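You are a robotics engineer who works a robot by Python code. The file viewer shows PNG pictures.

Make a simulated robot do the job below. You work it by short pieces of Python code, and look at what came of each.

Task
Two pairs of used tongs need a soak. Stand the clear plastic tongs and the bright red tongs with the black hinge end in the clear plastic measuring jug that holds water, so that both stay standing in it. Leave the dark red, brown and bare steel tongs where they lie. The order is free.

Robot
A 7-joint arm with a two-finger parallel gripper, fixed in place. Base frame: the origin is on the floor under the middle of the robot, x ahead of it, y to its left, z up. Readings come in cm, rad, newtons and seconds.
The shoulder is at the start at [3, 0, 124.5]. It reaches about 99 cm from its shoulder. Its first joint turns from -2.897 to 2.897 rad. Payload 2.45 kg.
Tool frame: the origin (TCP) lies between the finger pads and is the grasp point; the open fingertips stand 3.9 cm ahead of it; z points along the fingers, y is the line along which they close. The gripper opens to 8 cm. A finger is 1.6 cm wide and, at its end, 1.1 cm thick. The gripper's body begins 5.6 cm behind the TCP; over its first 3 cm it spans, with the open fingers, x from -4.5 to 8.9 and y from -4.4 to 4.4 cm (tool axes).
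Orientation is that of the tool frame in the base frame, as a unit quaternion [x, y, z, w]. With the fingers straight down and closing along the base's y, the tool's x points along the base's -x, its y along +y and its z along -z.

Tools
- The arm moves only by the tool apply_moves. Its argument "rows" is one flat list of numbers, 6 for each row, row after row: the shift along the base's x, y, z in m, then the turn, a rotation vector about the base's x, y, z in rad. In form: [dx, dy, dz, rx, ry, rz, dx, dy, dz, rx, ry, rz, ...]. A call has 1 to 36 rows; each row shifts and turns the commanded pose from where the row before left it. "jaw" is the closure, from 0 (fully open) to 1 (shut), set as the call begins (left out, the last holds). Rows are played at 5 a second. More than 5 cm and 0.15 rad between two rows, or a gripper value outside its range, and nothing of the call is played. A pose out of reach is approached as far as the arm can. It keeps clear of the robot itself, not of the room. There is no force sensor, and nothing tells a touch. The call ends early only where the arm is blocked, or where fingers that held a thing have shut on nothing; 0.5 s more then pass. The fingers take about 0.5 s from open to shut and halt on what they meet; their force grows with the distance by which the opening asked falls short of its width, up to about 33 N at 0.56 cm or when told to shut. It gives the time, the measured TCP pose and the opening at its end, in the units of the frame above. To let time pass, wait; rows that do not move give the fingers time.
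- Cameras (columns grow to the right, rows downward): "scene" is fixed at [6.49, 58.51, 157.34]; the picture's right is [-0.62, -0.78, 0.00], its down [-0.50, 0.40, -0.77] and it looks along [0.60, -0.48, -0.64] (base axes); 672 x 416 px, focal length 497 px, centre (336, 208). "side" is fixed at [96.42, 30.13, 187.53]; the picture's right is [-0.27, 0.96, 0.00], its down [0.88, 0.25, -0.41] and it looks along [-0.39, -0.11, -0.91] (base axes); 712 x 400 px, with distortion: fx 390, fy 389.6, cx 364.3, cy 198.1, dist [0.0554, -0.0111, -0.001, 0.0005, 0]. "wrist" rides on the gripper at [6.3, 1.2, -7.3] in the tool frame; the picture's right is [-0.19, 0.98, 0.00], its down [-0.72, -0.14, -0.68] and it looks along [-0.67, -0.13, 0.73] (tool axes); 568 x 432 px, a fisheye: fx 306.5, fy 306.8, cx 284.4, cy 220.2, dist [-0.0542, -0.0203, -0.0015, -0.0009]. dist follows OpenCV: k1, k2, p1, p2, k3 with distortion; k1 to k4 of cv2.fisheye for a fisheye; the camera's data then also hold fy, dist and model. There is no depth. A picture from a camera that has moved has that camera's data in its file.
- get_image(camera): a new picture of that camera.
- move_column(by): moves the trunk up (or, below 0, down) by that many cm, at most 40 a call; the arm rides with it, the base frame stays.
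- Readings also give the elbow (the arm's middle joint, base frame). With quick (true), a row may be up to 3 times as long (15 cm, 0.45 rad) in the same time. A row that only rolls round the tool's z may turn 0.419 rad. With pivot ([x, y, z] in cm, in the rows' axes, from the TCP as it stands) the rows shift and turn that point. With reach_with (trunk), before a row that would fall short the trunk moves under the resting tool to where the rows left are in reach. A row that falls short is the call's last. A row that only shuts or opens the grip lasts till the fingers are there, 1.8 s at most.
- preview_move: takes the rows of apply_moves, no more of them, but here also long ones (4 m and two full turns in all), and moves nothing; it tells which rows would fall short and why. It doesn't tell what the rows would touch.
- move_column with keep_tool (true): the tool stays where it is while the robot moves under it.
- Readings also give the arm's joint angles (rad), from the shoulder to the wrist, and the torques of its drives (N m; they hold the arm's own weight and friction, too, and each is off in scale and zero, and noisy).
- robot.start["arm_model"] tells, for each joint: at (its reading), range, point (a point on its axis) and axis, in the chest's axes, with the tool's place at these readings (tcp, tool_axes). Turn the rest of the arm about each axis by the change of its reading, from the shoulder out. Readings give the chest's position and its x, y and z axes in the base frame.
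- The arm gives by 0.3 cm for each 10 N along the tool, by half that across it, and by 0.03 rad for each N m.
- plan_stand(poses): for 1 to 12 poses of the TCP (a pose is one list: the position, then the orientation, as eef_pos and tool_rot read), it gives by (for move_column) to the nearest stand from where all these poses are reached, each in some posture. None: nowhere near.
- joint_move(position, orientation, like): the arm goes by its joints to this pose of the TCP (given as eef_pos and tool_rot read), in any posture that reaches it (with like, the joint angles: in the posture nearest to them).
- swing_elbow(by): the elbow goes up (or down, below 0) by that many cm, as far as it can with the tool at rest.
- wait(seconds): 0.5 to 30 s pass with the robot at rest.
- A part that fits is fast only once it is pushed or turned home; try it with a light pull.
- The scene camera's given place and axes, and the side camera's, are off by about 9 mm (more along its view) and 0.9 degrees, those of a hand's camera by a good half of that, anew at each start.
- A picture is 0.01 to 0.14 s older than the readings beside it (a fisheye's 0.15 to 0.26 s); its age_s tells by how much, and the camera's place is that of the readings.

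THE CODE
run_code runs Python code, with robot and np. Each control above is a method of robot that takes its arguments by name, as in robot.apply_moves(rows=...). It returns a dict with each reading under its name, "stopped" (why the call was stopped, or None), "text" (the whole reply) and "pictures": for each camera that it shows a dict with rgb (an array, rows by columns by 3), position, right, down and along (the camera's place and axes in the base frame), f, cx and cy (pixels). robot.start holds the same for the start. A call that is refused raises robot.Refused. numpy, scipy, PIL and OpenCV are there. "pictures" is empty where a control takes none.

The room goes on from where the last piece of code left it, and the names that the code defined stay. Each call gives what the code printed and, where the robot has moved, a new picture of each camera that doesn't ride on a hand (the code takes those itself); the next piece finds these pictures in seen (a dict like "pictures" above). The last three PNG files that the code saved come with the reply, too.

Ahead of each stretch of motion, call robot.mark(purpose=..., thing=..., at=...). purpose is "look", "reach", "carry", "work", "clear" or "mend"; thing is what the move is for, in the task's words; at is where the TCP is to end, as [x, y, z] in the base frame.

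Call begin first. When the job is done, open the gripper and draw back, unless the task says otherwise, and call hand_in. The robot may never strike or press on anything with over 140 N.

Request:
begin()

```text
The code runs in /workdir/runs/start0.
t: 0.0
eef_pos: [47.58, -19.06, 126.15]
tool_rot: [0.0, 1.0, 0.0, 0.0]
width: 7.99
joint angles: [0.307, 0.265, -0.115, 1.854, 0.035, 1.025, -0.436]
joint torques: [0.48, -25.52, -0.54, -9.47, 0.06, 0.01, -0.07]
elbow: [16.45, -4.92, 162.43]
trunk travel left (down, up): [-27.3, 26.7]
chest position: [-0.02, -0.12, 124.45]
chest axes: [[1.0, -0.0002, -0.0003], [0.0002, 1.0, 0.0], [0.0003, 0.0, 1.0]]
at 0 s; pictures: scene, side
```

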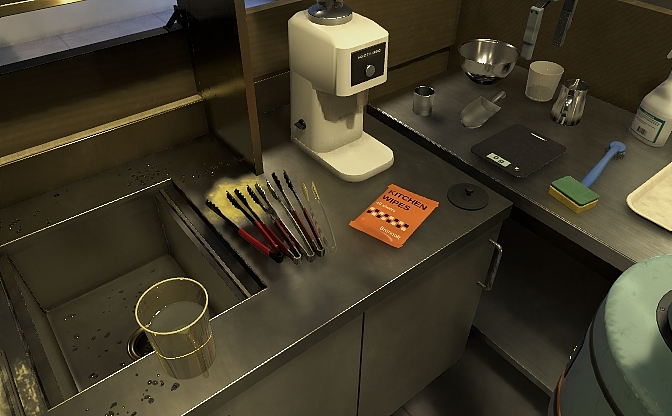

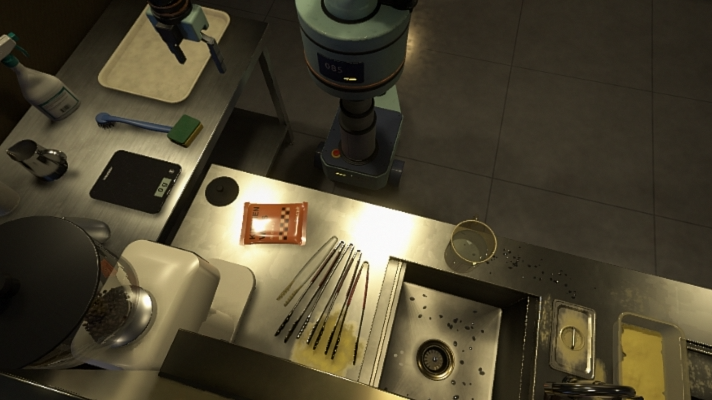

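```python
import cv2, json
from PIL import Image
print({k:v for k,v in robot.start.items() if k not in('pictures',)})
P=robot.start['pictures']
for k,p in P.items():
    print(k,{a:b for a,b in p.items() if a!='rgb'})
def crop(p,x0,y0,x1,y1,s,name,gam=1.0):
    im=p['rgb'] if isinstance(p,dict) else p
    a=im[y0:y1,x0:x1].astype(np.float32)
    a=255*(np.clip(a,0,255)/255)**gam
    a=cv2.resize(a,None,fx=s,fy=s,interpolation=cv2.INTER_CUBIC)
    Image.fromarray(np.clip(a,0,255).astype(np.uint8)).save(name)
crop(P['scene'],190,150,360,280,6,'a.png',0.7)
crop(P['side'],260,220,400,380,6,'b.png',0.9)
w=robot.get_image(camera='wrist')
print(w['text'])
crop(w['pictures']['wrist'],0,0,568,432,2,'c.png',0.8)
print({a:b for a,b in w['pictures']['wrist'].items() if a!='rgb'})
```

```text
{'stopped': None, 'text': 't: 0.0\neef_pos: [47.58, -19.06, 126.15]\ntool_rot: [0.0, 1.0, 0.0, 0.0]\nwidth: 7.99\njoint angles: [0.307, 0.265, -0.115, 1.854, 0.035, 1.025, -0.436]\njoint torques: [0.48, -25.52, -0.54, -9.47, 0.06, 0.01, -0.07]\nelbow: [16.45, -4.92, 162.43]\ntrunk travel left (down, up): [-27.3, 26.7]\nchest position: [-0.02, -0.12, 124.45]\nchest axes: [[1.0, -0.0002, -0.0003], [0.0002, 1.0, 0.0], [0.0003, 0.0, 1.0]]', 't': 0.0, 'eef_pos': [47.58, -19.06, 126.15], 'tool_rot': [0.0, 1.0, 0.0, 0.0], 'width': 7.99, 'joint angles': [0.307, 0.265, -0.115, 1.854, 0.035, 1.025, -0.436], 'joint torques': [0.48, -25.52, -0.54, -9.47, 0.06, 0.01, -0.07], 'elbow': [16.45, -4.92, 162.43], 'trunk travel left (down, up)': [-27.3, 26.7], 'chest position': [-0.02, -0.12, 124.45], 'chest axes': [[1.0, -0.0002, -0.0003], [0.0002, 1.0, 0.0], [0.0003, 0.0, 1.0]], 'arm_model': {'at': [0.30735, 0.26512, -0.11484, 1.85302, 0.03508, 1.02538, -0.43616], 'range': [[-2.86234, 2.86234], [-1.46608, 2.05949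], [-2.56563, 2.56563], [0.03491, 2.56563], [-2.86234, 2.86234], [-2.00713, 2.00713], [-3.00197, 3.00197]], 'point': [[2.97, 0.0, -17.28], [2.96, 0.0, 0.03], [6.0, -0.96, 11.77], [16.56, -4.79, 38.15], [27.76, -9.86, 35.31], [47.49, -19.06, 22.11], [47.49, -19.06, 15.11]], 'axis': [[0.0003, 0.0, -1.0], [0.3026, 0.9531, 0.0001], [0.2495, -0.0793, 0.9651], [0.406, 0.9134, -0.0299], [0.7749, -0.3615, -0.5185], [0.4228, 0.9062, 0.0001], [0.0004, -0.0001, -1.0]], 'slides': [False, False, False, False, False, False, False], 'tcp': [47.49, -19.07, 1.75], 'tool_axes': [[-1.0, 0.0003, -0.0004], [0.0003, 1.0, -0.0001], [0.0004, -0.0001, -1.0]]}}
scene {'position': array([  6.49,  58.51, 157.34]), 'right': array([-0.6211, -0.7837,  0.    ]), 'down': array([-0.5036,  0.3991, -0.7662]), 'along': array([ 0.6005, -0.4759, -0.6425]), 'f': 497.3, 'cx': 336.0, 'cy': 208.0, 'age_s': 0.052}
wrist {'position': array([ 41.35, -17.9 , 133.41]), 'right': array([0.1958, 0.9807, 0.0016]), 'down': array([ 0.7167, -0.1443,  0.6823]), 'along': array([ 0.6693, -0.1325, -0.731 ]), 'f': 306.5, 'cx': 284.4, 'cy': 220.2, 'fy': 306.8, 'dist': array([-0.0542, -0.0203, -0.0015, -0.0009]), 'model': 'fisheye', 'age_s': 0.243}
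side {'position': array([ 96.42,  30.13, 187.53]), 'right': array([-0.2699,  0.9629,  0.    ]), 'down': array([ 0.8795,  0.2465, -0.4071]), 'along': array([-0.392 , -0.1099, -0.9134]), 'f': 390.0, 'cx': 364.3, 'cy': 198.1, 'fy': 389.6, 'dist': array([ 0.0554, -0.0111, -0.001 ,  0.0005,  0.    ]), 'model': 'radial', 'age_s': 0.075}
taken
{'position': array([ 41.35, -17.9 , 133.41]), 'right': array([0.1958, 0.9807, 0.0016]), 'down': array([ 0.7167, -0.1443,  0.6823]), 'along': array([ 0.6693, -0.1325, -0.731 ]), 'f': 306.5, 'cx': 284.4, 'cy': 220.2, 'fy': 306.8, 'dist': array([-0.0542, -0.0203, -0.0015, -0.0009]), 'model': 'fisheye', 'age_s': 0.243}
at 0 s; pictures: a.png, b.png, c.png
```

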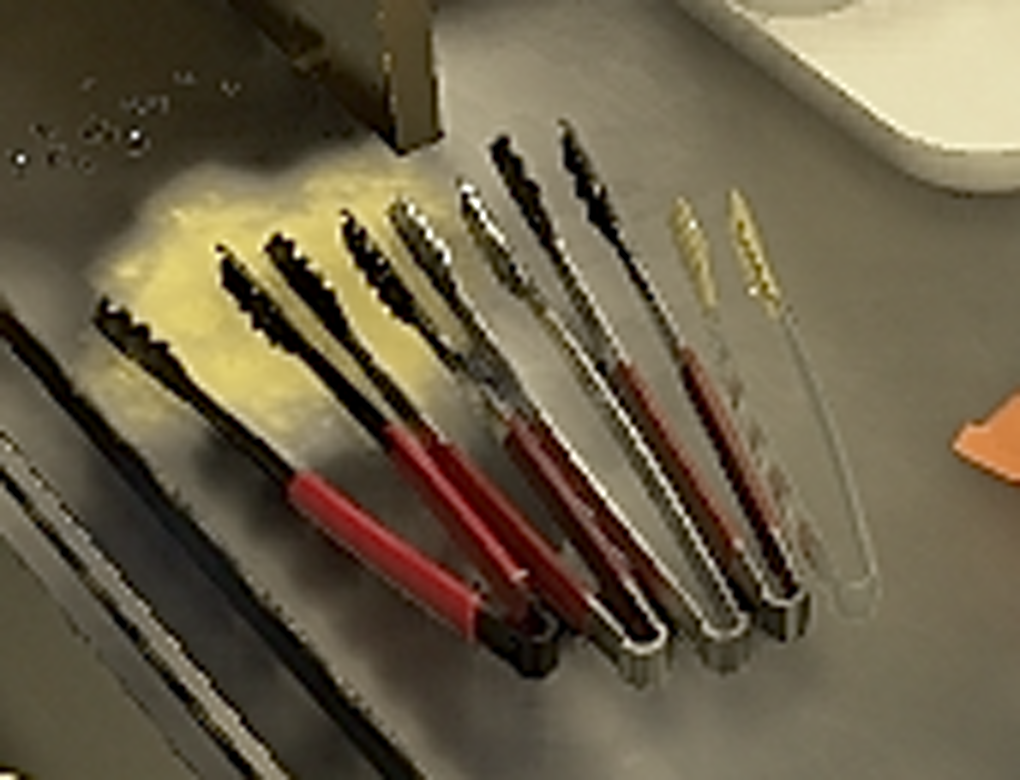

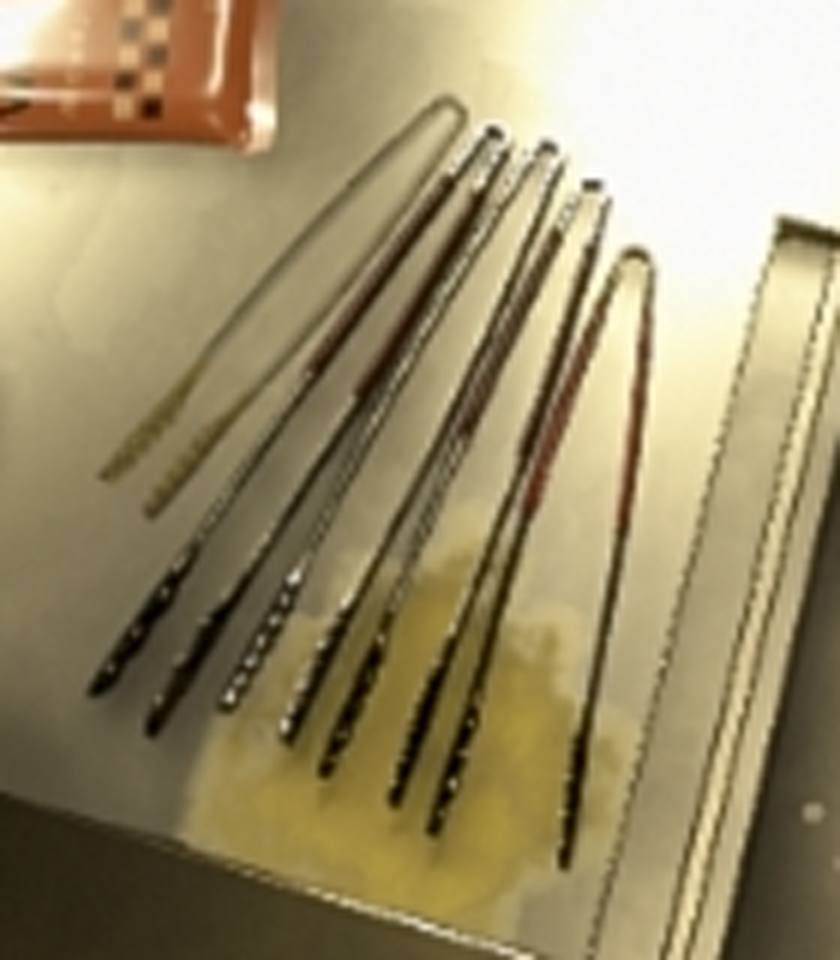

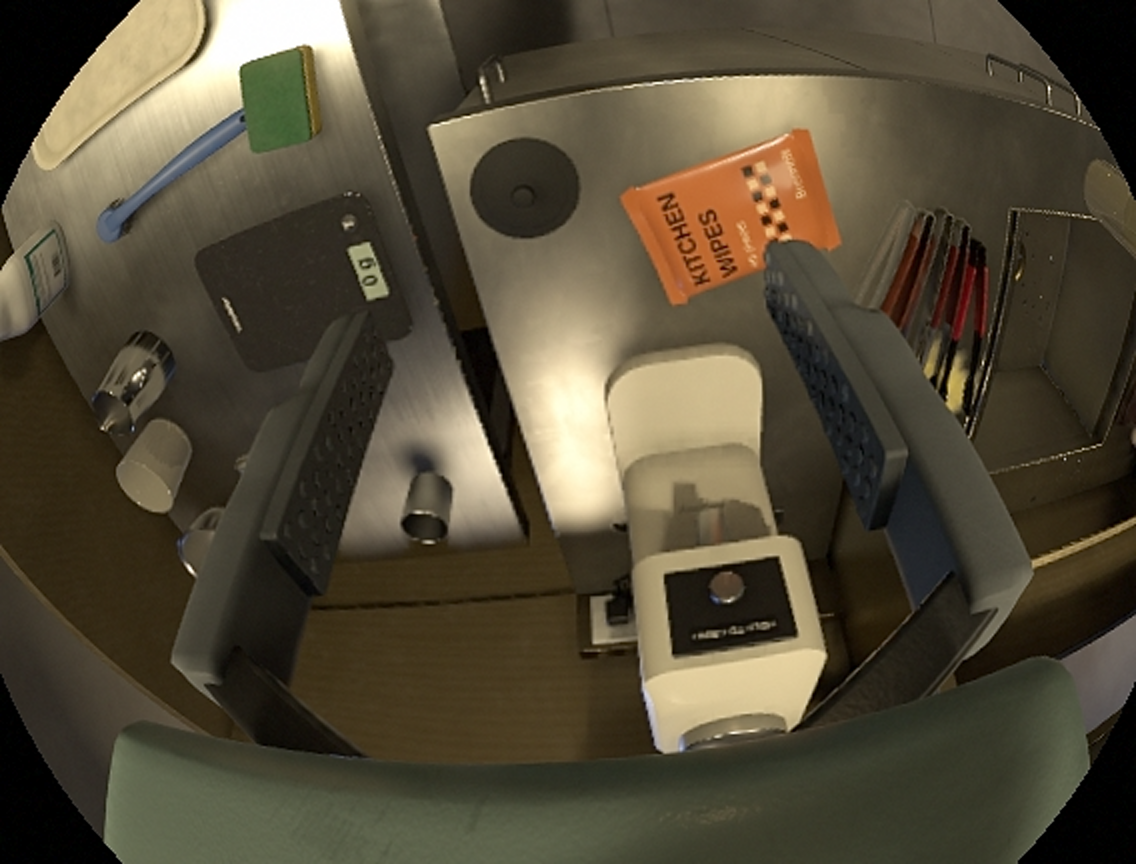

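```python
from scipy.spatial.transform import Rotation as Rot
from scipy.optimize import least_squares
np.set_printoptions(precision=3,suppress=True,linewidth=150)
def RM(p):
    M=np.array([p['right'],p['down'],p['along']],float).T
    u,s,v=np.linalg.svd(M); return u@v
def K(p): return np.array([[p['f'],0,p['cx']],[0,p.get('fy',p['f']),p['cy']],[0,0,1.]])
def ray(p,uv):
    uv=np.array(uv,float).reshape(1,1,2)
    m=p.get('model')
    if m=='fisheye': n=cv2.fisheye.undistortPoints(uv,K(p),np.array(p['dist'],float))
    elif m=='radial': n=cv2.undistortPoints(uv,K(p),np.array(p['dist'],float))
    else: n=cv2.undistortPoints(uv,K(p),None)
    d=RM(p)@np.array([n[0,0,0],n[0,0,1],1]); return np.array(p['position'],float),d/np.linalg.norm(d)
def proj(p,X):
    X=np.atleast_2d(np.array(X,float)); c=(X-p['position'])@RM(p)
    m=p.get('model')
    if m=='fisheye':
        r=np.hypot(c[:,0],c[:,1]); th=np.arctan2(r,c[:,2]); k=p['dist']
        td=th*(1+k[0]*th**2+k[1]*th**4+k[2]*th**6+k[3]*th**8)
        return np.c_[p['cx']+p['f']*td*c[:,0]/r,p['cy']+p['fy']*td*c[:,1]/r]
    return cv2.projectPoints(c.reshape(-1,1,3),np.zeros(3),np.zeros(3),K(p),np.array(p['dist'],float) if m=='radial' else None)[0].reshape(-1,2)
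def onz(p,uv,z):
    o,d=ray(p,uv); return o+d*(z-o[2])/d[2]
def tri(*obs):
    A=np.zeros((3,3));b=np.zeros(3);rs=[]
    for p,uv in obs:
        o,d=ray(p,uv);M=np.eye(3)-np.outer(d,d);A+=M;b+=M@o;rs.append((o,M))
    X=np.linalg.solve(A,b); return X,[round(np.linalg.norm(M@(X-o)),2) for o,M in rs]
S=P['scene'];D=P['side'];W0=w['pictures']['wrist']
def a_(x,y): return (190+(x+.5)/6-.5,150+(y+.5)/6-.5)
def b_(x,y): return (260+(x+.5)/6-.5,220+(y+.5)/6-.5)
pts={'red hinge top':((538,640),(637,250)),'red tipL':((100,310),(565,868)),'red tipR':((222,255),(433,835)),
'clear hinge':((860,590),(452,98)),'clear tipL':((680,202),(148,517)),'clear tipR':((735,192),(102,479)),
'brown hinge':((790,600),(497,128)),'steel hinge':((727,635),(550,143)),'dark hinge':((645,648),(597,182)),
'brown tipR':((565,125),(93,695)),'brown tipL':((498,142),(150,735))}
for k,(a,b) in pts.items(): print(k,*tri((S,a_(*a)),(D,b_(*b))))
print('lid knob',tri((S,(469,191)),(D,(220,190)),(W0,(261,97))))
print('counter corner',tri((S,(513,203)),(D,(212,164)),(W0,(214.5,63))))
print('sink corner',tri((S,(266,288)),(D,(390,256)),(W0,(505,104))))
crop(S,115,260,235,395,7,'a.png',0.7)
crop(D,430,205,515,285,10,'b.png',0.8)
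crop(S,0,0,672,416,2,'c.png',0.6)
```

```text
red hinge top [69.976 23.089 84.24 ] [np.float64(0.04), np.float64(0.04)]
red tipL [95.129 26.892 84.572] [np.float64(0.26), np.float64(0.26)]
red tipR [95.403 21.431 84.435] [np.float64(0.23), np.float64(0.23)]
clear hinge [65.269 12.838 83.972] [np.float64(0.07), np.float64(0.07)]
clear tipL [86.685  5.722 84.705] [np.float64(0.49), np.float64(0.49)]
clear tipR [85.79   3.435 84.736] [np.float64(0.32), np.float64(0.32)]
brown hinge [66.163 15.273 84.264] [np.float64(0.12), np.float64(0.12)]
steel hinge [66.202 17.876 84.188] [np.float64(0.06), np.float64(0.06)]
dark hinge [67.408 20.461 84.227] [np.float64(0.06), np.float64(0.06)]
brown tipR [94.033  6.196 84.652] [np.float64(0.35), np.float64(0.35)]
brown tipL [94.857  8.985 84.572] [np.float64(0.35), np.float64(0.35)]
lid knob (array([ 59.795, -25.027,  82.675]), [np.float64(1.17), np.float64(0.88), np.float64(1.35)])
counter corner (array([ 51.624, -31.709,  81.112]), [np.float64(0.92), np.float64(0.84), np.float64(1.23)])
sink corner (array([65.791, 28.652, 80.701]), [np.float64(1.13), np.float64(0.39), np.float64(1.18)])
at 0 s; pictures: a.png, b.png, c.png
```

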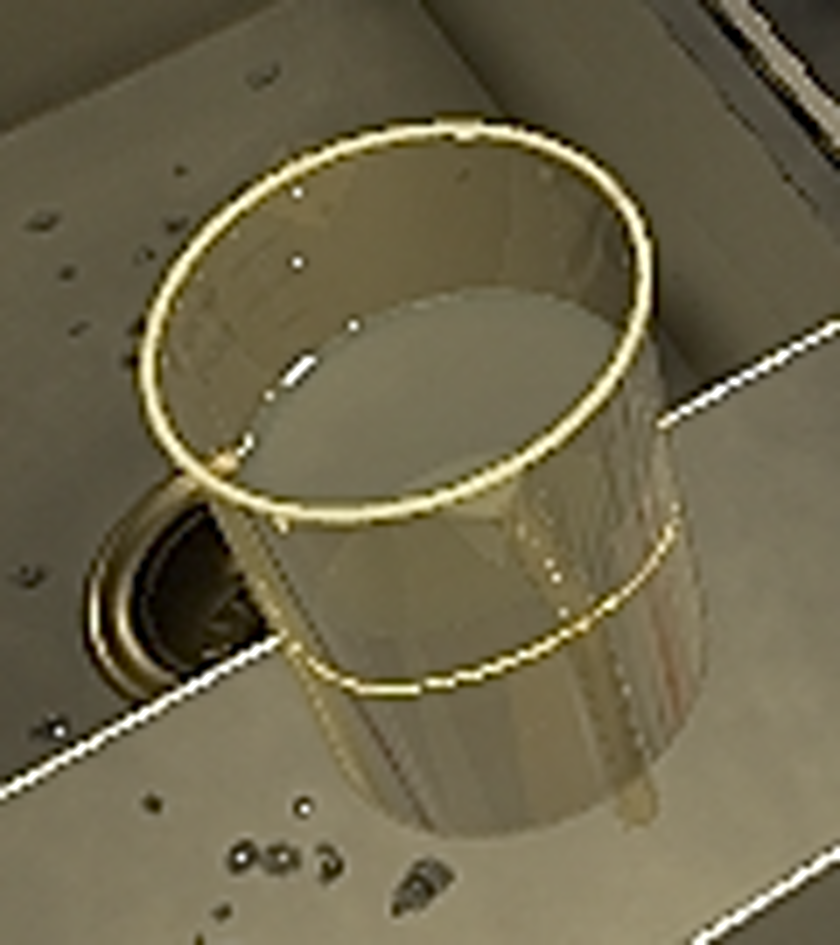

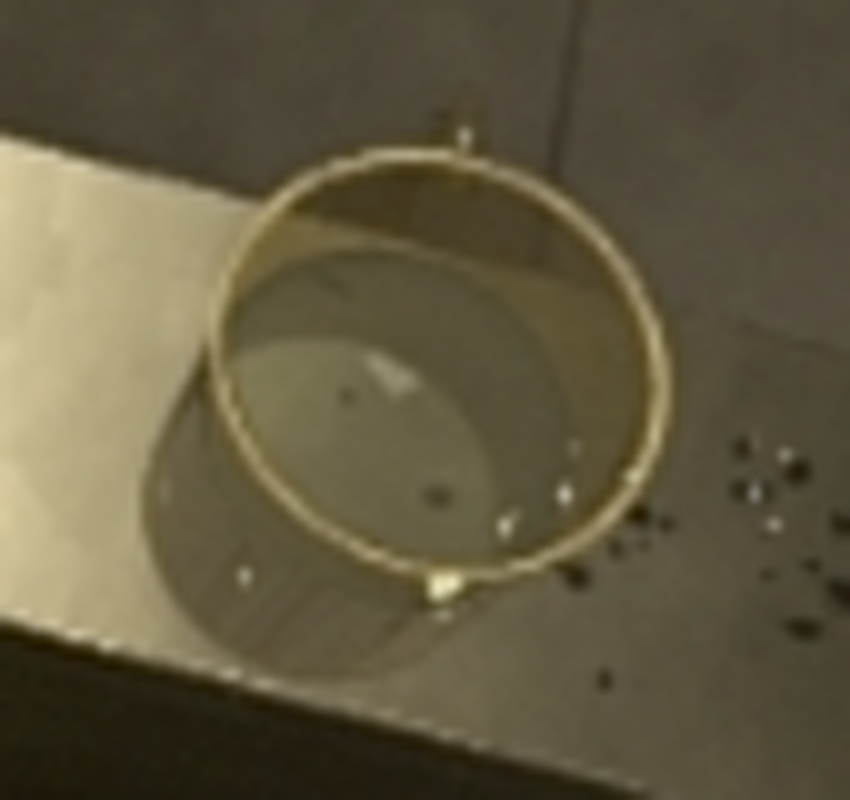

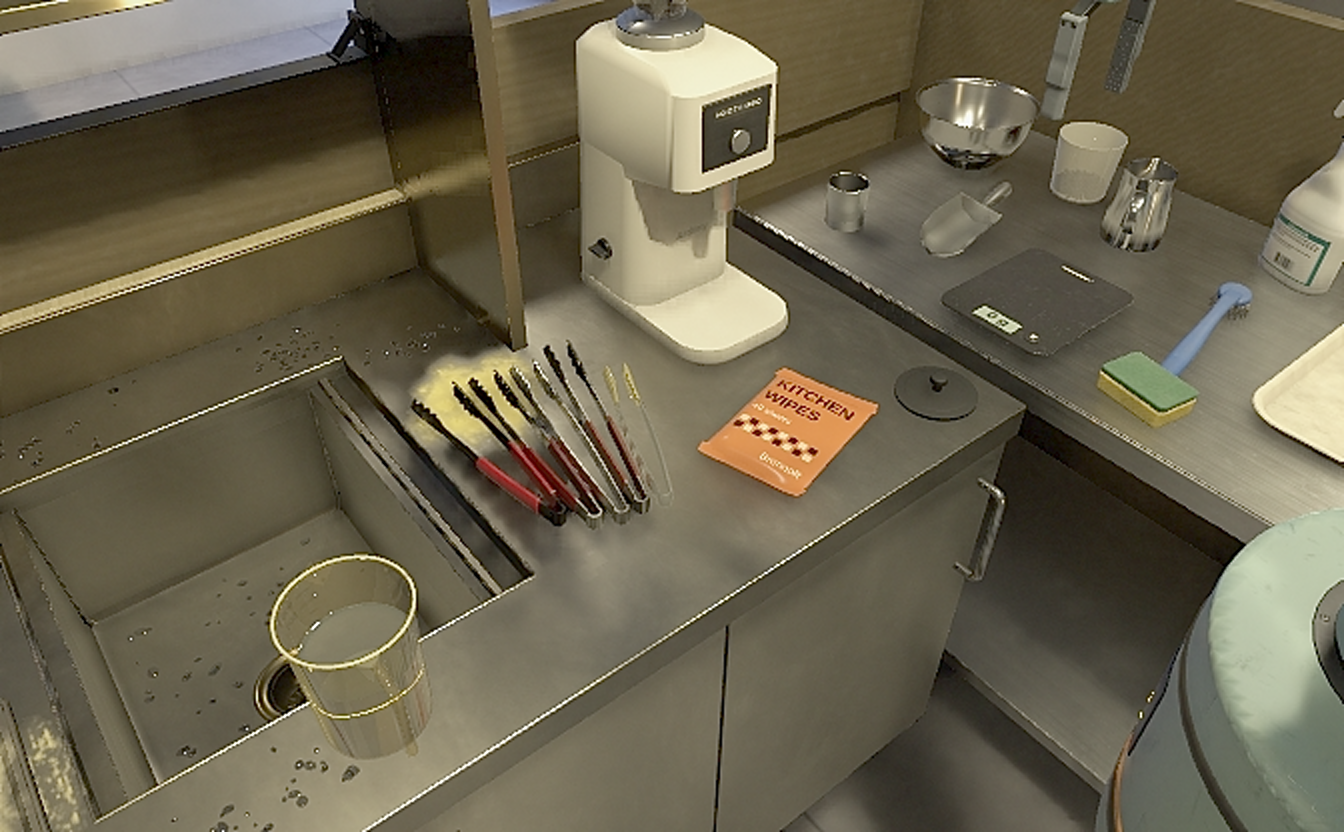

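```python
def cc(x0,y0,s): return lambda x,y:(x0+(x+.5)/s-.5,y0+(y+.5)/s-.5)
ja=cc(115,260,7); jb=cc(430,205,10)
rimS=[ja(*q) for q in [(450,126),(540,140),(610,185),(646,260),(630,350),(580,420),(500,476),(400,510),(320,514),(230,485),(165,430),(147,360),(175,280),(240,207),(330,152)]]
rimD=[jb(*q) for q in [(410,153),(500,170),(590,225),(645,305),(664,390),(640,480),(570,550),(480,575),(380,560),(290,505),(232,420),(214,330),(240,245),(310,178)]]
botS=[ja(*q) for q in [(400,820),(480,837),(560,820),(660,755),(700,690)]]
botD=[jb(*q) for q in [(142,510),(160,590),(220,655),(320,683),(400,665)]]
watS=[ja(*q) for q in [(300,655),(380,690),(480,672),(580,628),(650,570),(678,520),(500,287),(400,305),(300,368),(600,315)]]
def fitjug(S,D):
    def r(x):
        o=[]
        for p,L in((S,rimS),(D,rimD)):
            for q in L: o.append(np.linalg.norm(onz(p,q,x[2])[:2]-x[:2])-x[3])
        return o
    s=least_squares(r,[57,50,97,5.5]); print('rim',s.x,np.std(s.fun))
    def r2(x):
        o=[]
        for p,L in((S,botS),(D,botD)):
            for q in L: o.append(np.linalg.norm(onz(p,q,x[2])[:2]-x[:2])-x[3])
        return o+list(0.5*(x[:2]-s.x[:2]))
    s2=least_squares(r2,[57,50,82,4.5]); print('bot',s2.x,np.std(s2.fun))
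    s3=least_squares(lambda x:[np.linalg.norm(onz(S,q,x[0])[:2]-s.x[:2])-x[1] for q in watS],[90,5]);print('water',s3.x,np.std(s3.fun))
    return s.x,s2.x
fitjug(S,D)
crop(S,500,0,600,80,10,'a.png',0.6)
crop(D,130,0,250,90,9,'b.png',0.7)
tcp=np.array(robot.start['eef_pos'])
for p in (S,D,W0): print(proj(p,[tcp+[0,4,-3.9],tcp+[0,-4,-3.9]]))
crop(W0,100,100,460,300,4,'c.png',0.6)
```

```text
rim [61.048 47.691 96.442  5.371] 0.04571076733357293
bot [61.214 47.648 82.336  4.518] 0.044692540548101505
water [90.445  5.527] 0.12865417576892266
[[530.34   67.904]
 [557.978  55.65 ]]
[[221.259  68.319]
 [186.081  59.88 ]]
[[379.563 135.166]
 [197.534 165.988]]
at 0 s; pictures: a.png, b.png, c.png
```

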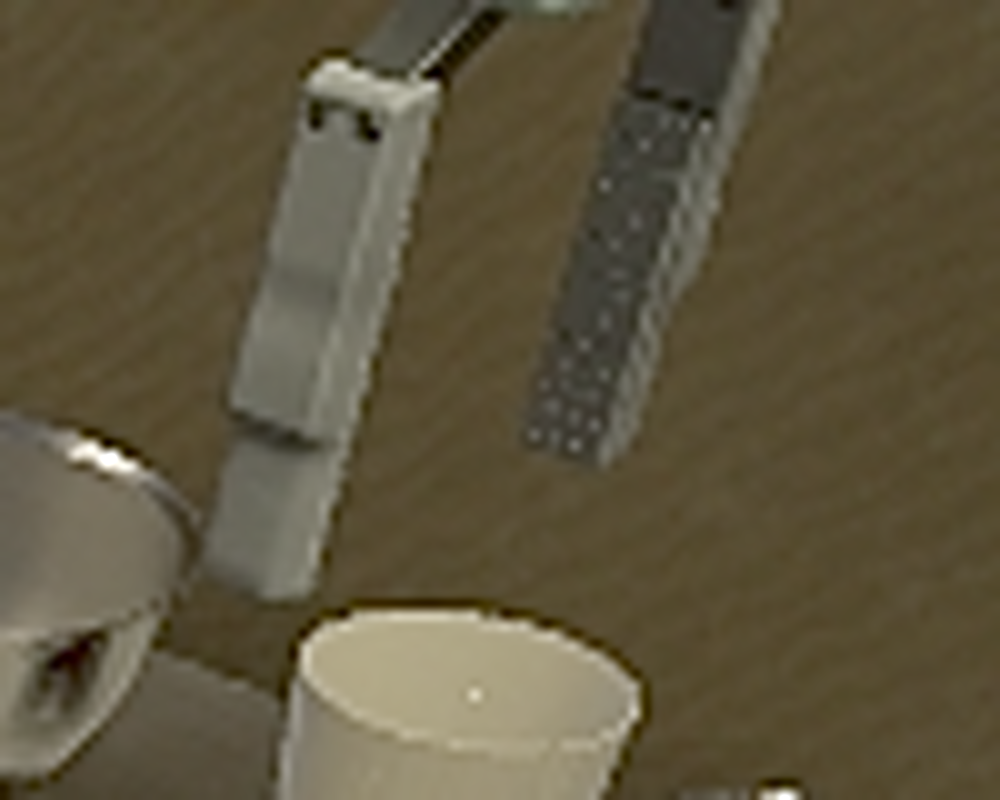

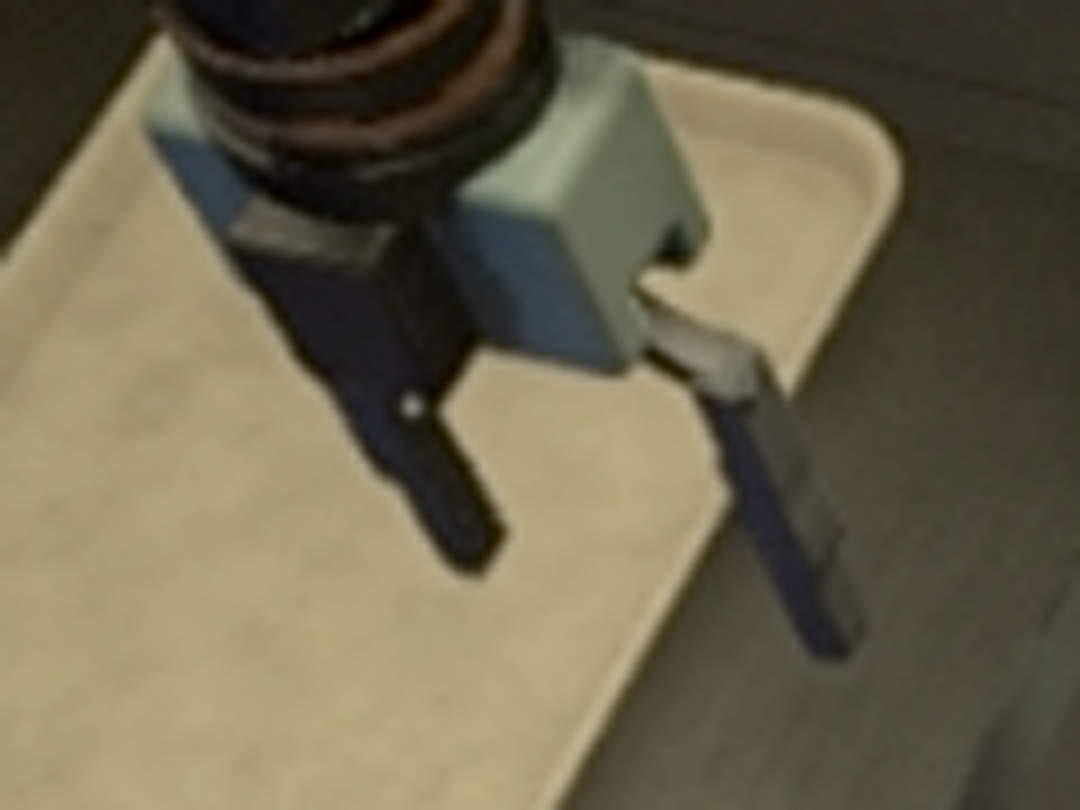

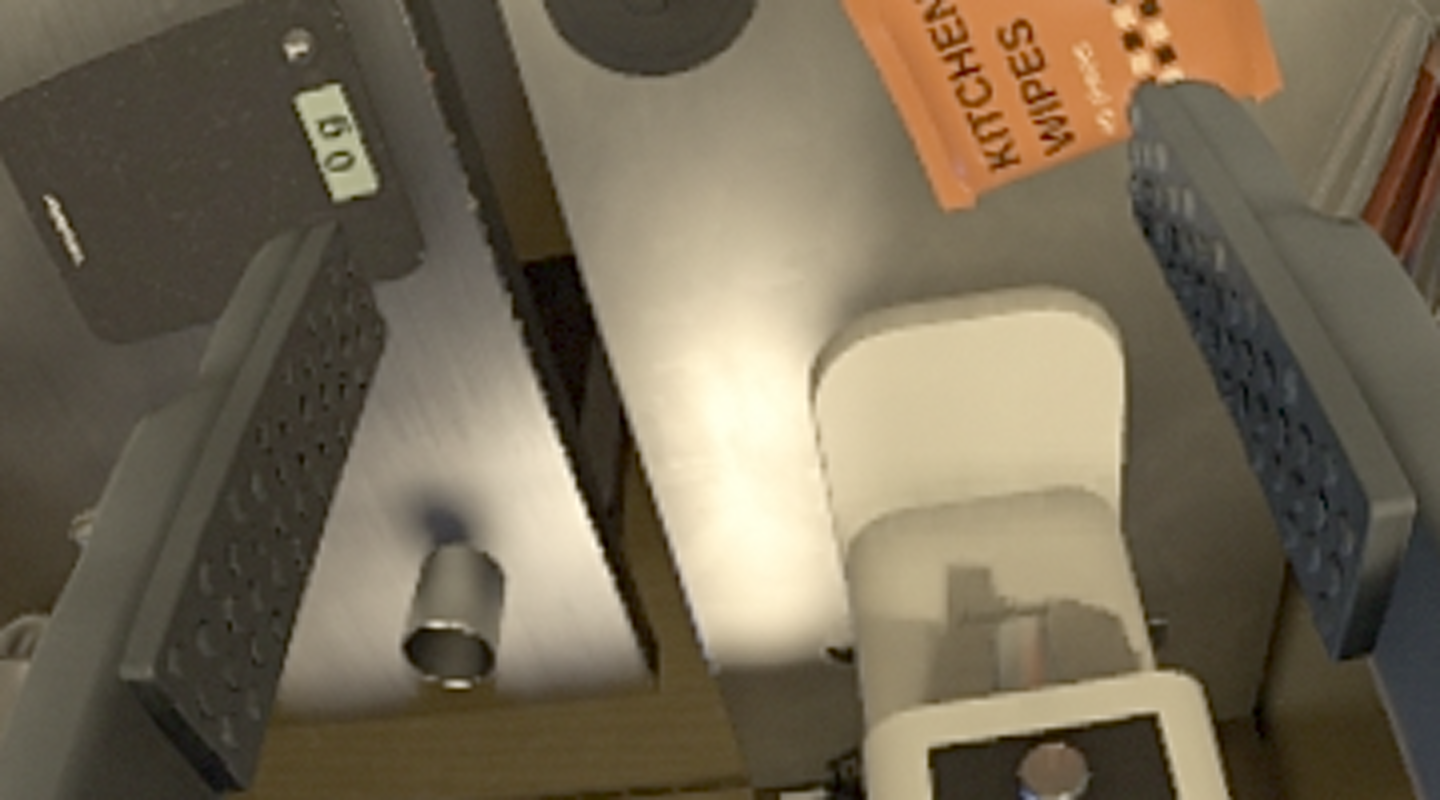

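```python
crop(S,336,110,672,260,4,'a.png',0.7)
crop(D,70,90,330,260,5,'b.png',0.8)
crop(W0,30,10,430,200,3.5,'c.png',0.7)
R0=Rot.from_quat([0,1,0,0])
def ori(psi,tilt): return Rot.from_euler('z',psi,degrees=True)*Rot.from_euler('y',-tilt,degrees=True)*R0
st=robot.start
def cur(): return np.array(st['eef_pos']),Rot.from_quat(st['tool_rot'])
def longrows(wps):
    p,R=cur();rows=[]
    for q,Q in wps:
        q=np.array(q,float); rows+=list((q-p)/100)+list((Q*R.inv()).as_rotvec());p,R=q,Q
    return [float(v) for v in rows]
wps=[((62,19,102),ori(3,12)),((72,24,92),ori(7,30)),((75,24.5,86),ori(7,30)),((72,25,100),ori(7,30)),((61,43,122),ori(-80,-60)),((61,45,103),ori(-80,-45))]
print(robot.preview_move(rows=longrows(wps))['text'])
wps2=[((69,10,86),ori(-27,30))]
print(robot.plan_stand(poses=[list(map(float,p))+list(R.as_quat()) for p,R in wps+wps2])['text'])
```

```text
every row is in reach
by: -10.0
at 0 s; pictures: scene, side, a.png, b.png, c.png
```

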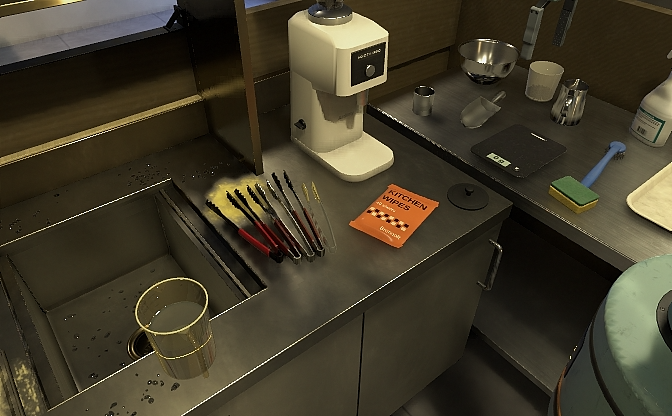

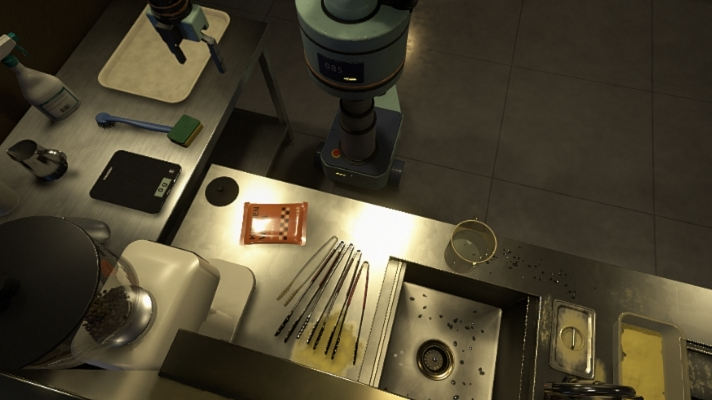

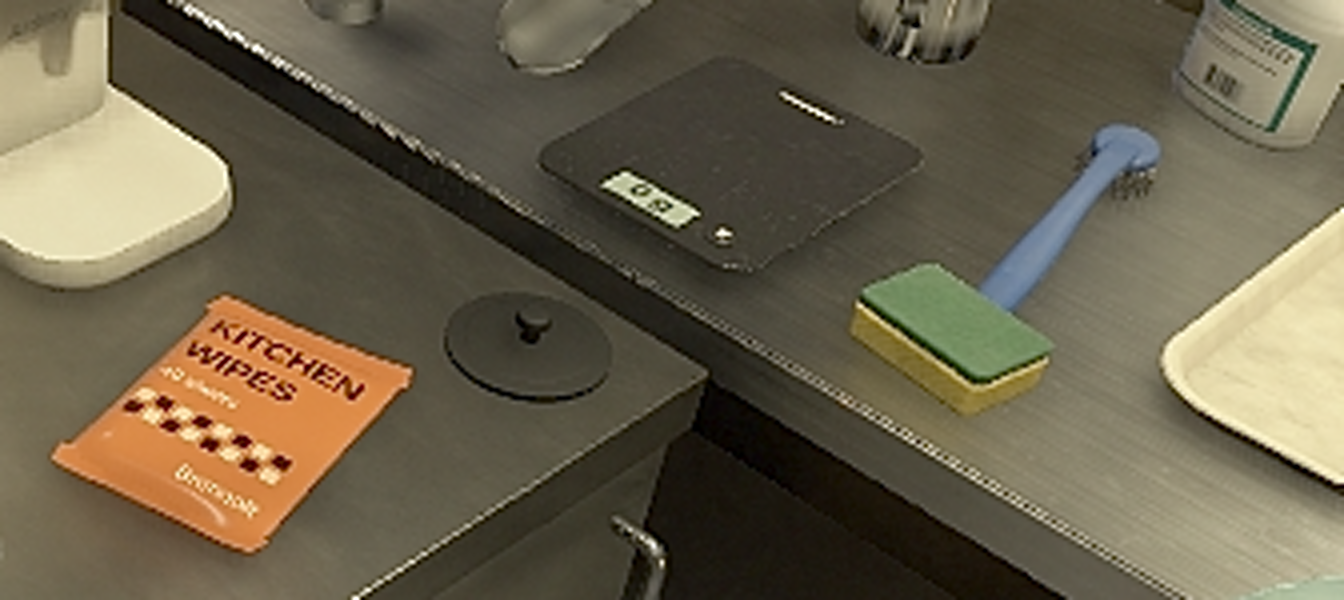

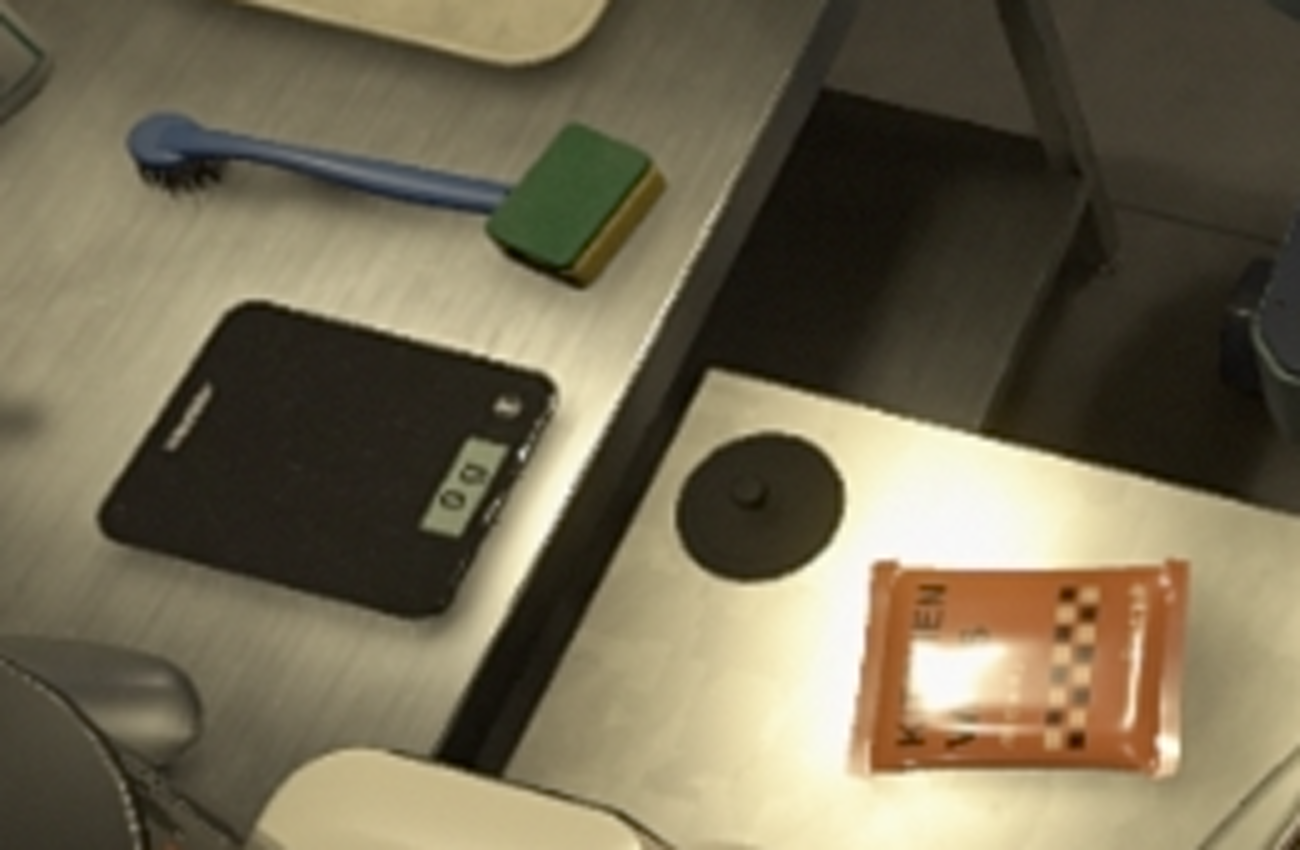

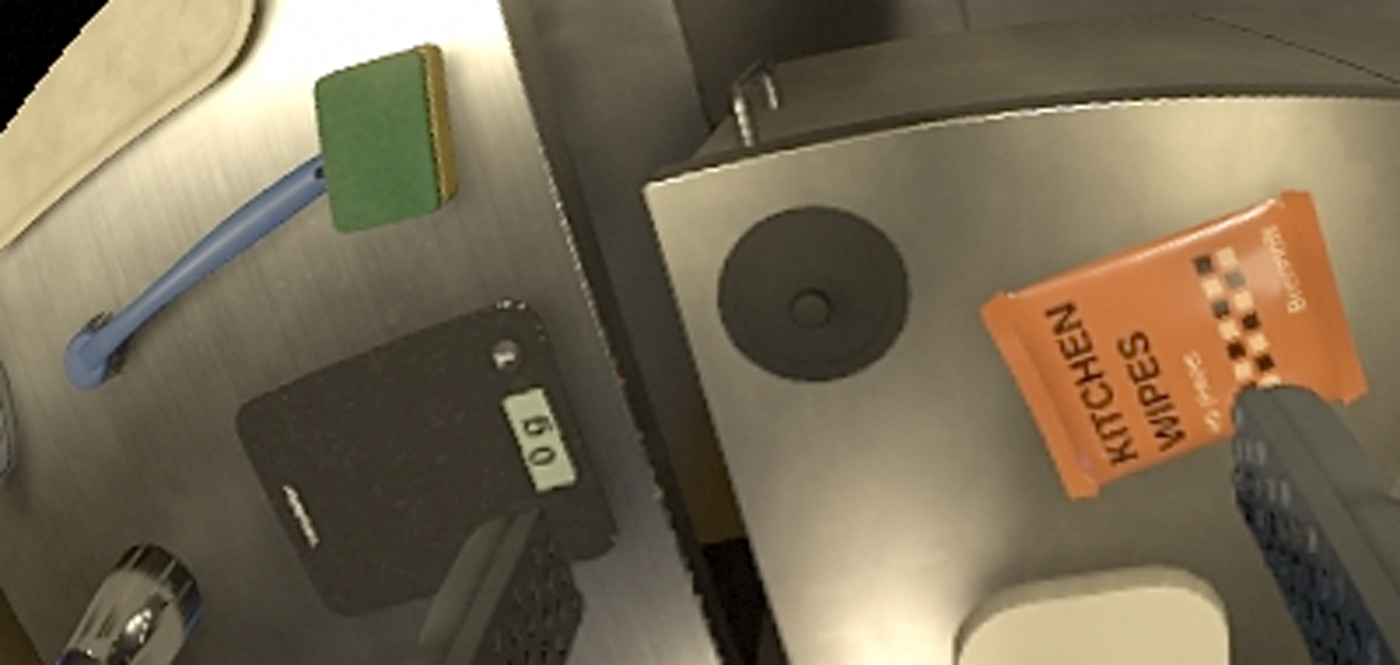

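```python
sa=cc(336,110,4);db=cc(70,90,5);wc=cc(30,10,3.5)
W0['tool']=(np.array(w['eef_pos']) if 'eef_pos' in w else tcp, Rot.from_quat(robot.start['tool_rot']))
S['id']='S';D['id']='D';W0['id']='W'
views={'S':S,'D':D,'W0':W0}
OBS={
'knob':{'S':sa(533,320),'D':db(747,491),'W0':wc(811,308)},
'corner':{'S':sa(707,373),'D':db(708,368),'W0':wc(645,186)},
'btn':{'S':sa(722,233),'D':db(508,405),'W0':wc(505,355)},
'lcd1':{'S':sa(600,184),'D':db(460,539),'W0':wc(578,484)},
'lcd2':{'S':sa(623,169),'D':db(418,528),'W0':wc(538,492)},
'lcd3':{'S':sa(701,211),'D':db(467,436),'W0':wc(502,398)},
'lcd4':{'S':sa(679,228),'D':db(507,445),'W0':wc(542,388)},
'logo':{'S':sa(811,108),'D':db(190,416),'W0':wc(301,516)},
'sponge':{'S':sa(955,320),'D':db(570,195),'W0':wc(378,139)},
'brush':{'S':sa(1125,143),'D':db(160,138),'W0':wc(88,360)},
'wp1':{'S':sa(52,458),'D':db(1177,778),'W0':wc(1366,389)},
'wp2':{'S':sa(254,553),'D':db(1189,561),'W0':wc(1307,191)},
'wp3':{'S':sa(413,370),'D':db(873,563),'W0':wc(980,309)},
'wp4':{'S':sa(222,294),'D':db(846,772),'W0':wc(1070,499)},
'sink':{'S':(266.5,287.5),'D':(389.3,255.8),'W0':(505,104.5)},
}
for k,(a,b) in pts.items(): OBS[k]={'S':a_(*a),'D':b_(*b)}
WT={k:0.4 for k in pts}
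fa=cc(500,0,10);fb=cc(130,0,9);fc=cc(100,100,4)
# finger observations: (view, tool pose, sx, sy, which end, width, uv)
T0=W0['tool']
FOBS=[('W0',T0,1,1,'base',7.99,fc(1372,515)),('W0',T0,-1,1,'base',7.99,fc(1338,658)),('W0',T0,1,1,'tip',7.99,fc(1133,88)),('W0',T0,-1,1,'tip',7.99,fc(1130,203)),
('W0',T0,1,-1,'base',7.99,fc(152,675)),('W0',T0,-1,-1,'base',7.99,fc(243,790)),('W0',T0,1,-1,'tip',7.99,fc(340,224)),('W0',T0,-1,-1,'tip',7.99,fc(388,328)),
('S',T0,-1,-1,'tip',7.99,fa(518,443)),('S',T0,1,-1,'tip',7.99,fa(603,470)),('S',T0,-1,-1,'base',7.99,fa(622,98)),('S',T0,1,-1,'base',7.99,fa(712,120)),('S',T0,1,1,'tip',7.99,fa(312,595)),
('D',T0,-1,1,'tip',7.99,fb(813,657)),('D',T0,-1,-1,'tip',7.99,fb(483,580)),('D',T0,1,-1,'tip',7.99,fb(509,533))]
FLAT=['corner','sink']
CAL=np.zeros(18)
def cal(p,x=None):
    x=CAL if x is None else x
    i={'S':0,'D':6,'W':12}[p['id']]; M=RM(p); q=dict(p)
    q['position']=np.array(p['position'])+M@x[i:i+3]
    M2=M@Rot.from_rotvec(x[i+3:i+6]).as_matrix()
    q['right'],q['down'],q['along']=M2.T
    return q
def BA(verbose=True):
    global CAL,PT,FP
    names=list(OBS)
    X0=np.array([tri(*[(cal(views[v]),uv) for v,uv in OBS[n].items()])[0] for n in names])
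    def res(x,show=False):
        c=x[:18];fp=x[18:22];X=x[22:].reshape(-1,3)
        V={k:cal(v,c) for k,v in views.items()}
        r=[]
        for i,(sp,sr) in enumerate(((.6,.01),(.6,.01),(.35,.006))):
            r+=list(c[6*i:6*i+3]/np.array([sp,sp,sp*1.5]))+list(c[6*i+3:6*i+6]/sr)
        r+=[(fp[0]-.8)/.05,(fp[2]-.8)/1.0]
        for n,Xi in zip(names,X):
            e={v:(proj(V[v],Xi)[0]-uv) for v,uv in OBS[n].items()}
            for v in e: r+=list(e[v]/0.5*WT.get(n,1))
            if n in FLAT: r.append((Xi[2]-fp[3])/0.1)
            if show: print(n,Xi,{k:np.round(v,1).tolist() for k,v in e.items()})
        for v,T,sx,sy,end,wd,uv in FOBS:
            z=(3.9 if end=='tip' else fp[1])+(fp[2] if wd<4 else 0)
            e=proj(V[v],T[0]+T[1].apply([sx*fp[0],sy*wd/2,z]))[0]-uv
            r+=list(e/(1.0 if v[0]=='W' else .6))
            if show: print(v,sx,sy,end,np.round(e,1))
        return np.array(r)
    s=least_squares(res,np.r_[CAL,.8,-1.8,.8,82,X0.ravel()],loss='soft_l1',f_scale=2,x_scale='jac')
    CAL=s.x[:18];FP=s.x[18:22];PT=dict(zip(names,s.x[22:].reshape(-1,3)))
    if verbose: res(s.x,True)
    sd=np.sqrt(np.diag(np.linalg.inv(s.jac.T@s.jac)))
    print(CAL.reshape(3,6),FP,sd[:22])
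BA()
fitjug(cal(S),cal(D))
wps=[((62,15,102),ori(-15,12)),((66,12,92),ori(-27,30)),((69,10,86),ori(-27,30)),((67,14,100),ori(-27,30)),((61,43,122),ori(-80,-60)),((61,45,101),ori(-80,-45))]
print(robot.preview_move(rows=longrows(wps))['text'])
```

```text
knob [ 59.011 -25.169  81.982] {'S': [0.3, -0.0], 'D': [0.4, 0.2], 'W0': [-0.1, 0.2]}
corner [ 50.928 -32.157  79.547] {'S': [0.1, -0.0], 'D': [0.5, 0.2], 'W0': [-0.2, 0.1]}
btn [ 57.351 -41.468  81.929] {'S': [0.2, 0.2], 'D': [-0.3, -0.2], 'W0': [0.3, 0.1]}
lcd1 [ 66.133 -40.355  81.503] {'S': [-0.1, -0.3], 'D': [-0.4, 0.1], 'W0': [0.2, -0.5]}
lcd2 [ 66.114 -42.895  81.528] {'S': [0.4, 0.0], 'D': [-0.1, 0.1], 'W0': [0.2, 0.1]}
lcd3 [ 59.846 -42.774  81.679] {'S': [0.2, 0.1], 'D': [0.3, 0.0], 'W0': [-0.1, 0.3]}
lcd4 [ 59.83 -40.33  81.6 ] {'S': [-0.2, -0.4], 'D': [0.1, 0.3], 'W0': [-0.2, -0.4]}
logo [ 62.925 -59.125  81.609] {'S': [-0.2, -0.4], 'D': [-0.2, 0.1], 'W0': [-0.0, -0.5]}
sponge [ 42.893 -43.806  82.857] {'S': [-0.4, 0.3], 'D': [0.0, -0.6], 'W0': [-0.2, 0.2]}
brush [ 46.18  -69.411  83.13 ] {'S': [-0.1, 0.2], 'D': [0.4, 0.0], 'W0': [-0.5, 0.3]}
wp1 [68.65   4.484 80.422] {'S': [-0.2, 0.6], 'D': [-0.2, -0.7], 'W0': [-0.1, 0.6]}
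wp2 [56.067  0.988 80.935] {'S': [-0.5, -0.2], 'D': [-0.3, -0.1], 'W0': [-0.0, -0.5]}
wp3 [ 61.034 -16.91   80.962] {'S': [-0.1, 0.1], 'D': [-0.2, -0.2], 'W0': [0.0, 0.0]}
wp4 [ 73.501 -13.527  80.58 ] {'S': [0.8, 0.1], 'D': [-0.2, 0.4], 'W0': [0.5, 0.0]}
sink [65.288 28.496 79.524] {'S': [0.1, -0.0], 'D': [0.2, -0.0], 'W0': [-0.0, 0.1]}
red hinge top [69.157 22.658 81.583] {'S': [0.3, -0.1], 'D': [0.4, 0.3]}
red tipL [94.912 26.313 81.214] {'S': [-0.4, 0.1], 'D': [-0.3, -0.2]}
red tipR [95.157 20.731 81.051] {'S': [-0.1, 0.0], 'D': [-0.1, -0.0]}
clear hinge [64.314 12.274 81.398] {'S': [0.3, -0.1], 'D': [0.4, 0.3]}
clear tipL [86.112  4.764 81.552] {'S': [-0.6, 0.2], 'D': [-0.6, -0.5]}
clear tipR [85.183  2.455 81.608] {'S': [0.0, -0.0], 'D': [0.0, 0.0]}
brown hinge [65.232 14.726 81.687] {'S': [0.1, -0.1], 'D': [0.2, 0.1]}
steel hinge [65.29  17.386 81.61 ] {'S': [0.3, -0.1], 'D': [0.3, 0.3]}
dark hinge [66.529 19.999 81.628] {'S': [0.2, -0.1], 'D': [0.3, 0.2]}
brown tipR [93.663  5.166 81.269] {'S': [-0.0, 0.0], 'D': [-0.0, -0.0]}
brown tipL [94.528  8.006 81.165] {'S': [-0.2, 0.1], 'D': [-0.1, -0.1]}
W0 1 1 base [ 0.2 -0.2]
W0 -1 1 base [-0.7  0.1]
W0 1 1 tip [-0.8 -0.8]
W0 -1 1 tip [0.9 0.9]
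W0 1 -1 base [-0.4  0.4]
W0 -1 -1 base [ 0.3 -0.1]
W0 1 -1 tip [ 0.6 -0.6]
W0 -1 -1 tip [0.1 0.1]
S -1 -1 tip [ 0.5 -0. ]
S 1 -1 tip [-0.7 -0.1]
S -1 -1 base [ 0.5 -0.1]
S 1 -1 base [-0.8  0.1]
S 1 1 tip [ 0.4 -0.3]
D -1 1 tip [-0.7 -0.2]
D -1 -1 tip [0.3 0. ]
D 1 -1 tip [0.3 0.3]
[[ 0.382  0.11   0.194 -0.02   0.005 -0.004]
 [-0.533 -0.32   0.445 -0.001  0.003  0.008]
 [ 0.031 -0.251  0.668 -0.001  0.005 -0.001]] [ 0.704 -1.976  0.8   79.535] [0.343 0.327 0.535 0.004 0.003 0.003 0.341 0.38  0.527 0.004 0.003 0.004 0.04  0.048 0.043 0.004 0.003 0.002 0.015 0.044 1.    0.354]
rim [60.307 47.653 94.416  5.426] 0.05029751465772837
bot [60.447 47.643 79.913  4.609] 0.04457916081589999
water [88.184  5.538] 0.11678846707390375
every row is in reach
at 0 s; pictures: scene, side
```

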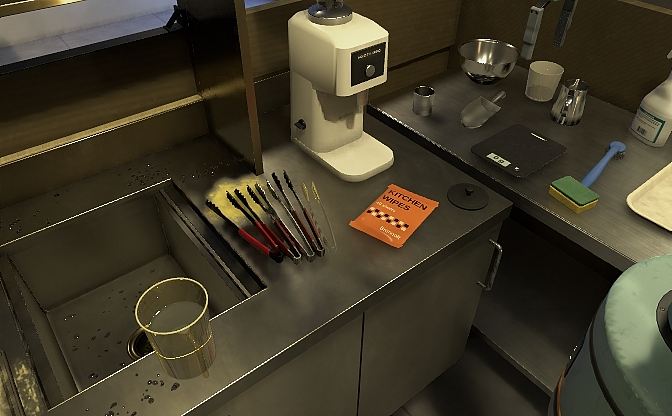

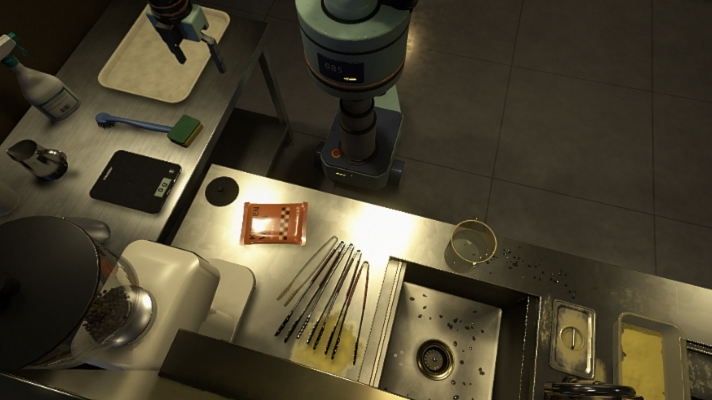

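```python
from scipy.spatial.transform import Slerp
from scipy.interpolate import CubicSpline
def rows_from(poses,start=None):
    p,R=cur() if start is None else start
    rows=[]
    for q,Q in poses:
        q=np.array(q,float); rows.append(np.r_[(q-p)/100,(Q*R.inv()).as_rotvec()]);p,R=q,Q
    rows=np.array(rows)
    assert np.linalg.norm(rows[:,:3],axis=1).max()<.05 and np.linalg.norm(rows[:,3:],axis=1).max()<.15,(np.linalg.norm(rows[:,:3],axis=1).max(),np.linalg.norm(rows[:,3:],axis=1).max())
    return [float(v) for v in rows.ravel()]
def ease(n): 
    t=np.arange(1,n+1)/n; return t*t*(3-2*t)
def line(q,Q,n):
    p,R=cur(); sl=Slerp([0,1],Rot.concatenate([R,Q]))
    return [(p+(np.array(q)-p)*s,sl(min(s,1))) for s in ease(n)]
def play(poses,jaw=None):
    global st
    kw={} if jaw is None else {'jaw':jaw}
    st=robot.apply_moves(rows=rows_from(poses),**kw); print(st['text'],st['stopped']); return st
def shot(c):
    p=robot.get_image(camera=c)['pictures'][c]; p['id']={'scene':'S','side':'D','wrist':'W'}[c]; p['tool']=cur(); p['width']=st['width']; return p
robot.mark(purpose='reach',thing='clear plastic tongs',at=[68.3,9.6,84.3])
play(line((60.5,10,96.5),ori(-17,17),15),jaw=0.78)
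W1=shot('wrist');S1=shot('scene');D1=shot('side')
crop(W1,0,0,568,432,2,'a.png',0.7)
crop(W1,200,20,480,250,5,'b.png',0.7)
crop(S1,280,120,440,270,7,'c.png',0.7)
```

```text
t: 3.5
eef_pos: [60.46, 9.97, 96.49]
tool_rot: [0.144, 0.979, -0.02, 0.144]
width: 1.79
joint angles: [-0.4, 0.874, -0.232, 1.834, 0.117, 0.195, 0.454]
joint torques: [1.07, -37.5, -1.81, -6.43, -0.01, -0.57, -0.09]
elbow: [34.31, 12.2, 147.48]
joints allow a turn about the tool's z of: [3.491, -4.538]
trunk travel left (down, up): [-27.3, 26.7]
chest position: [-0.02, -0.09, 124.45]
chest axes: [[1.0, -0.0002, -0.0003], [0.0002, 1.0, -0.0003], [0.0003, 0.0003, 1.0]] None
at 4 s; pictures: scene, side, a.png, b.png, c.png
```

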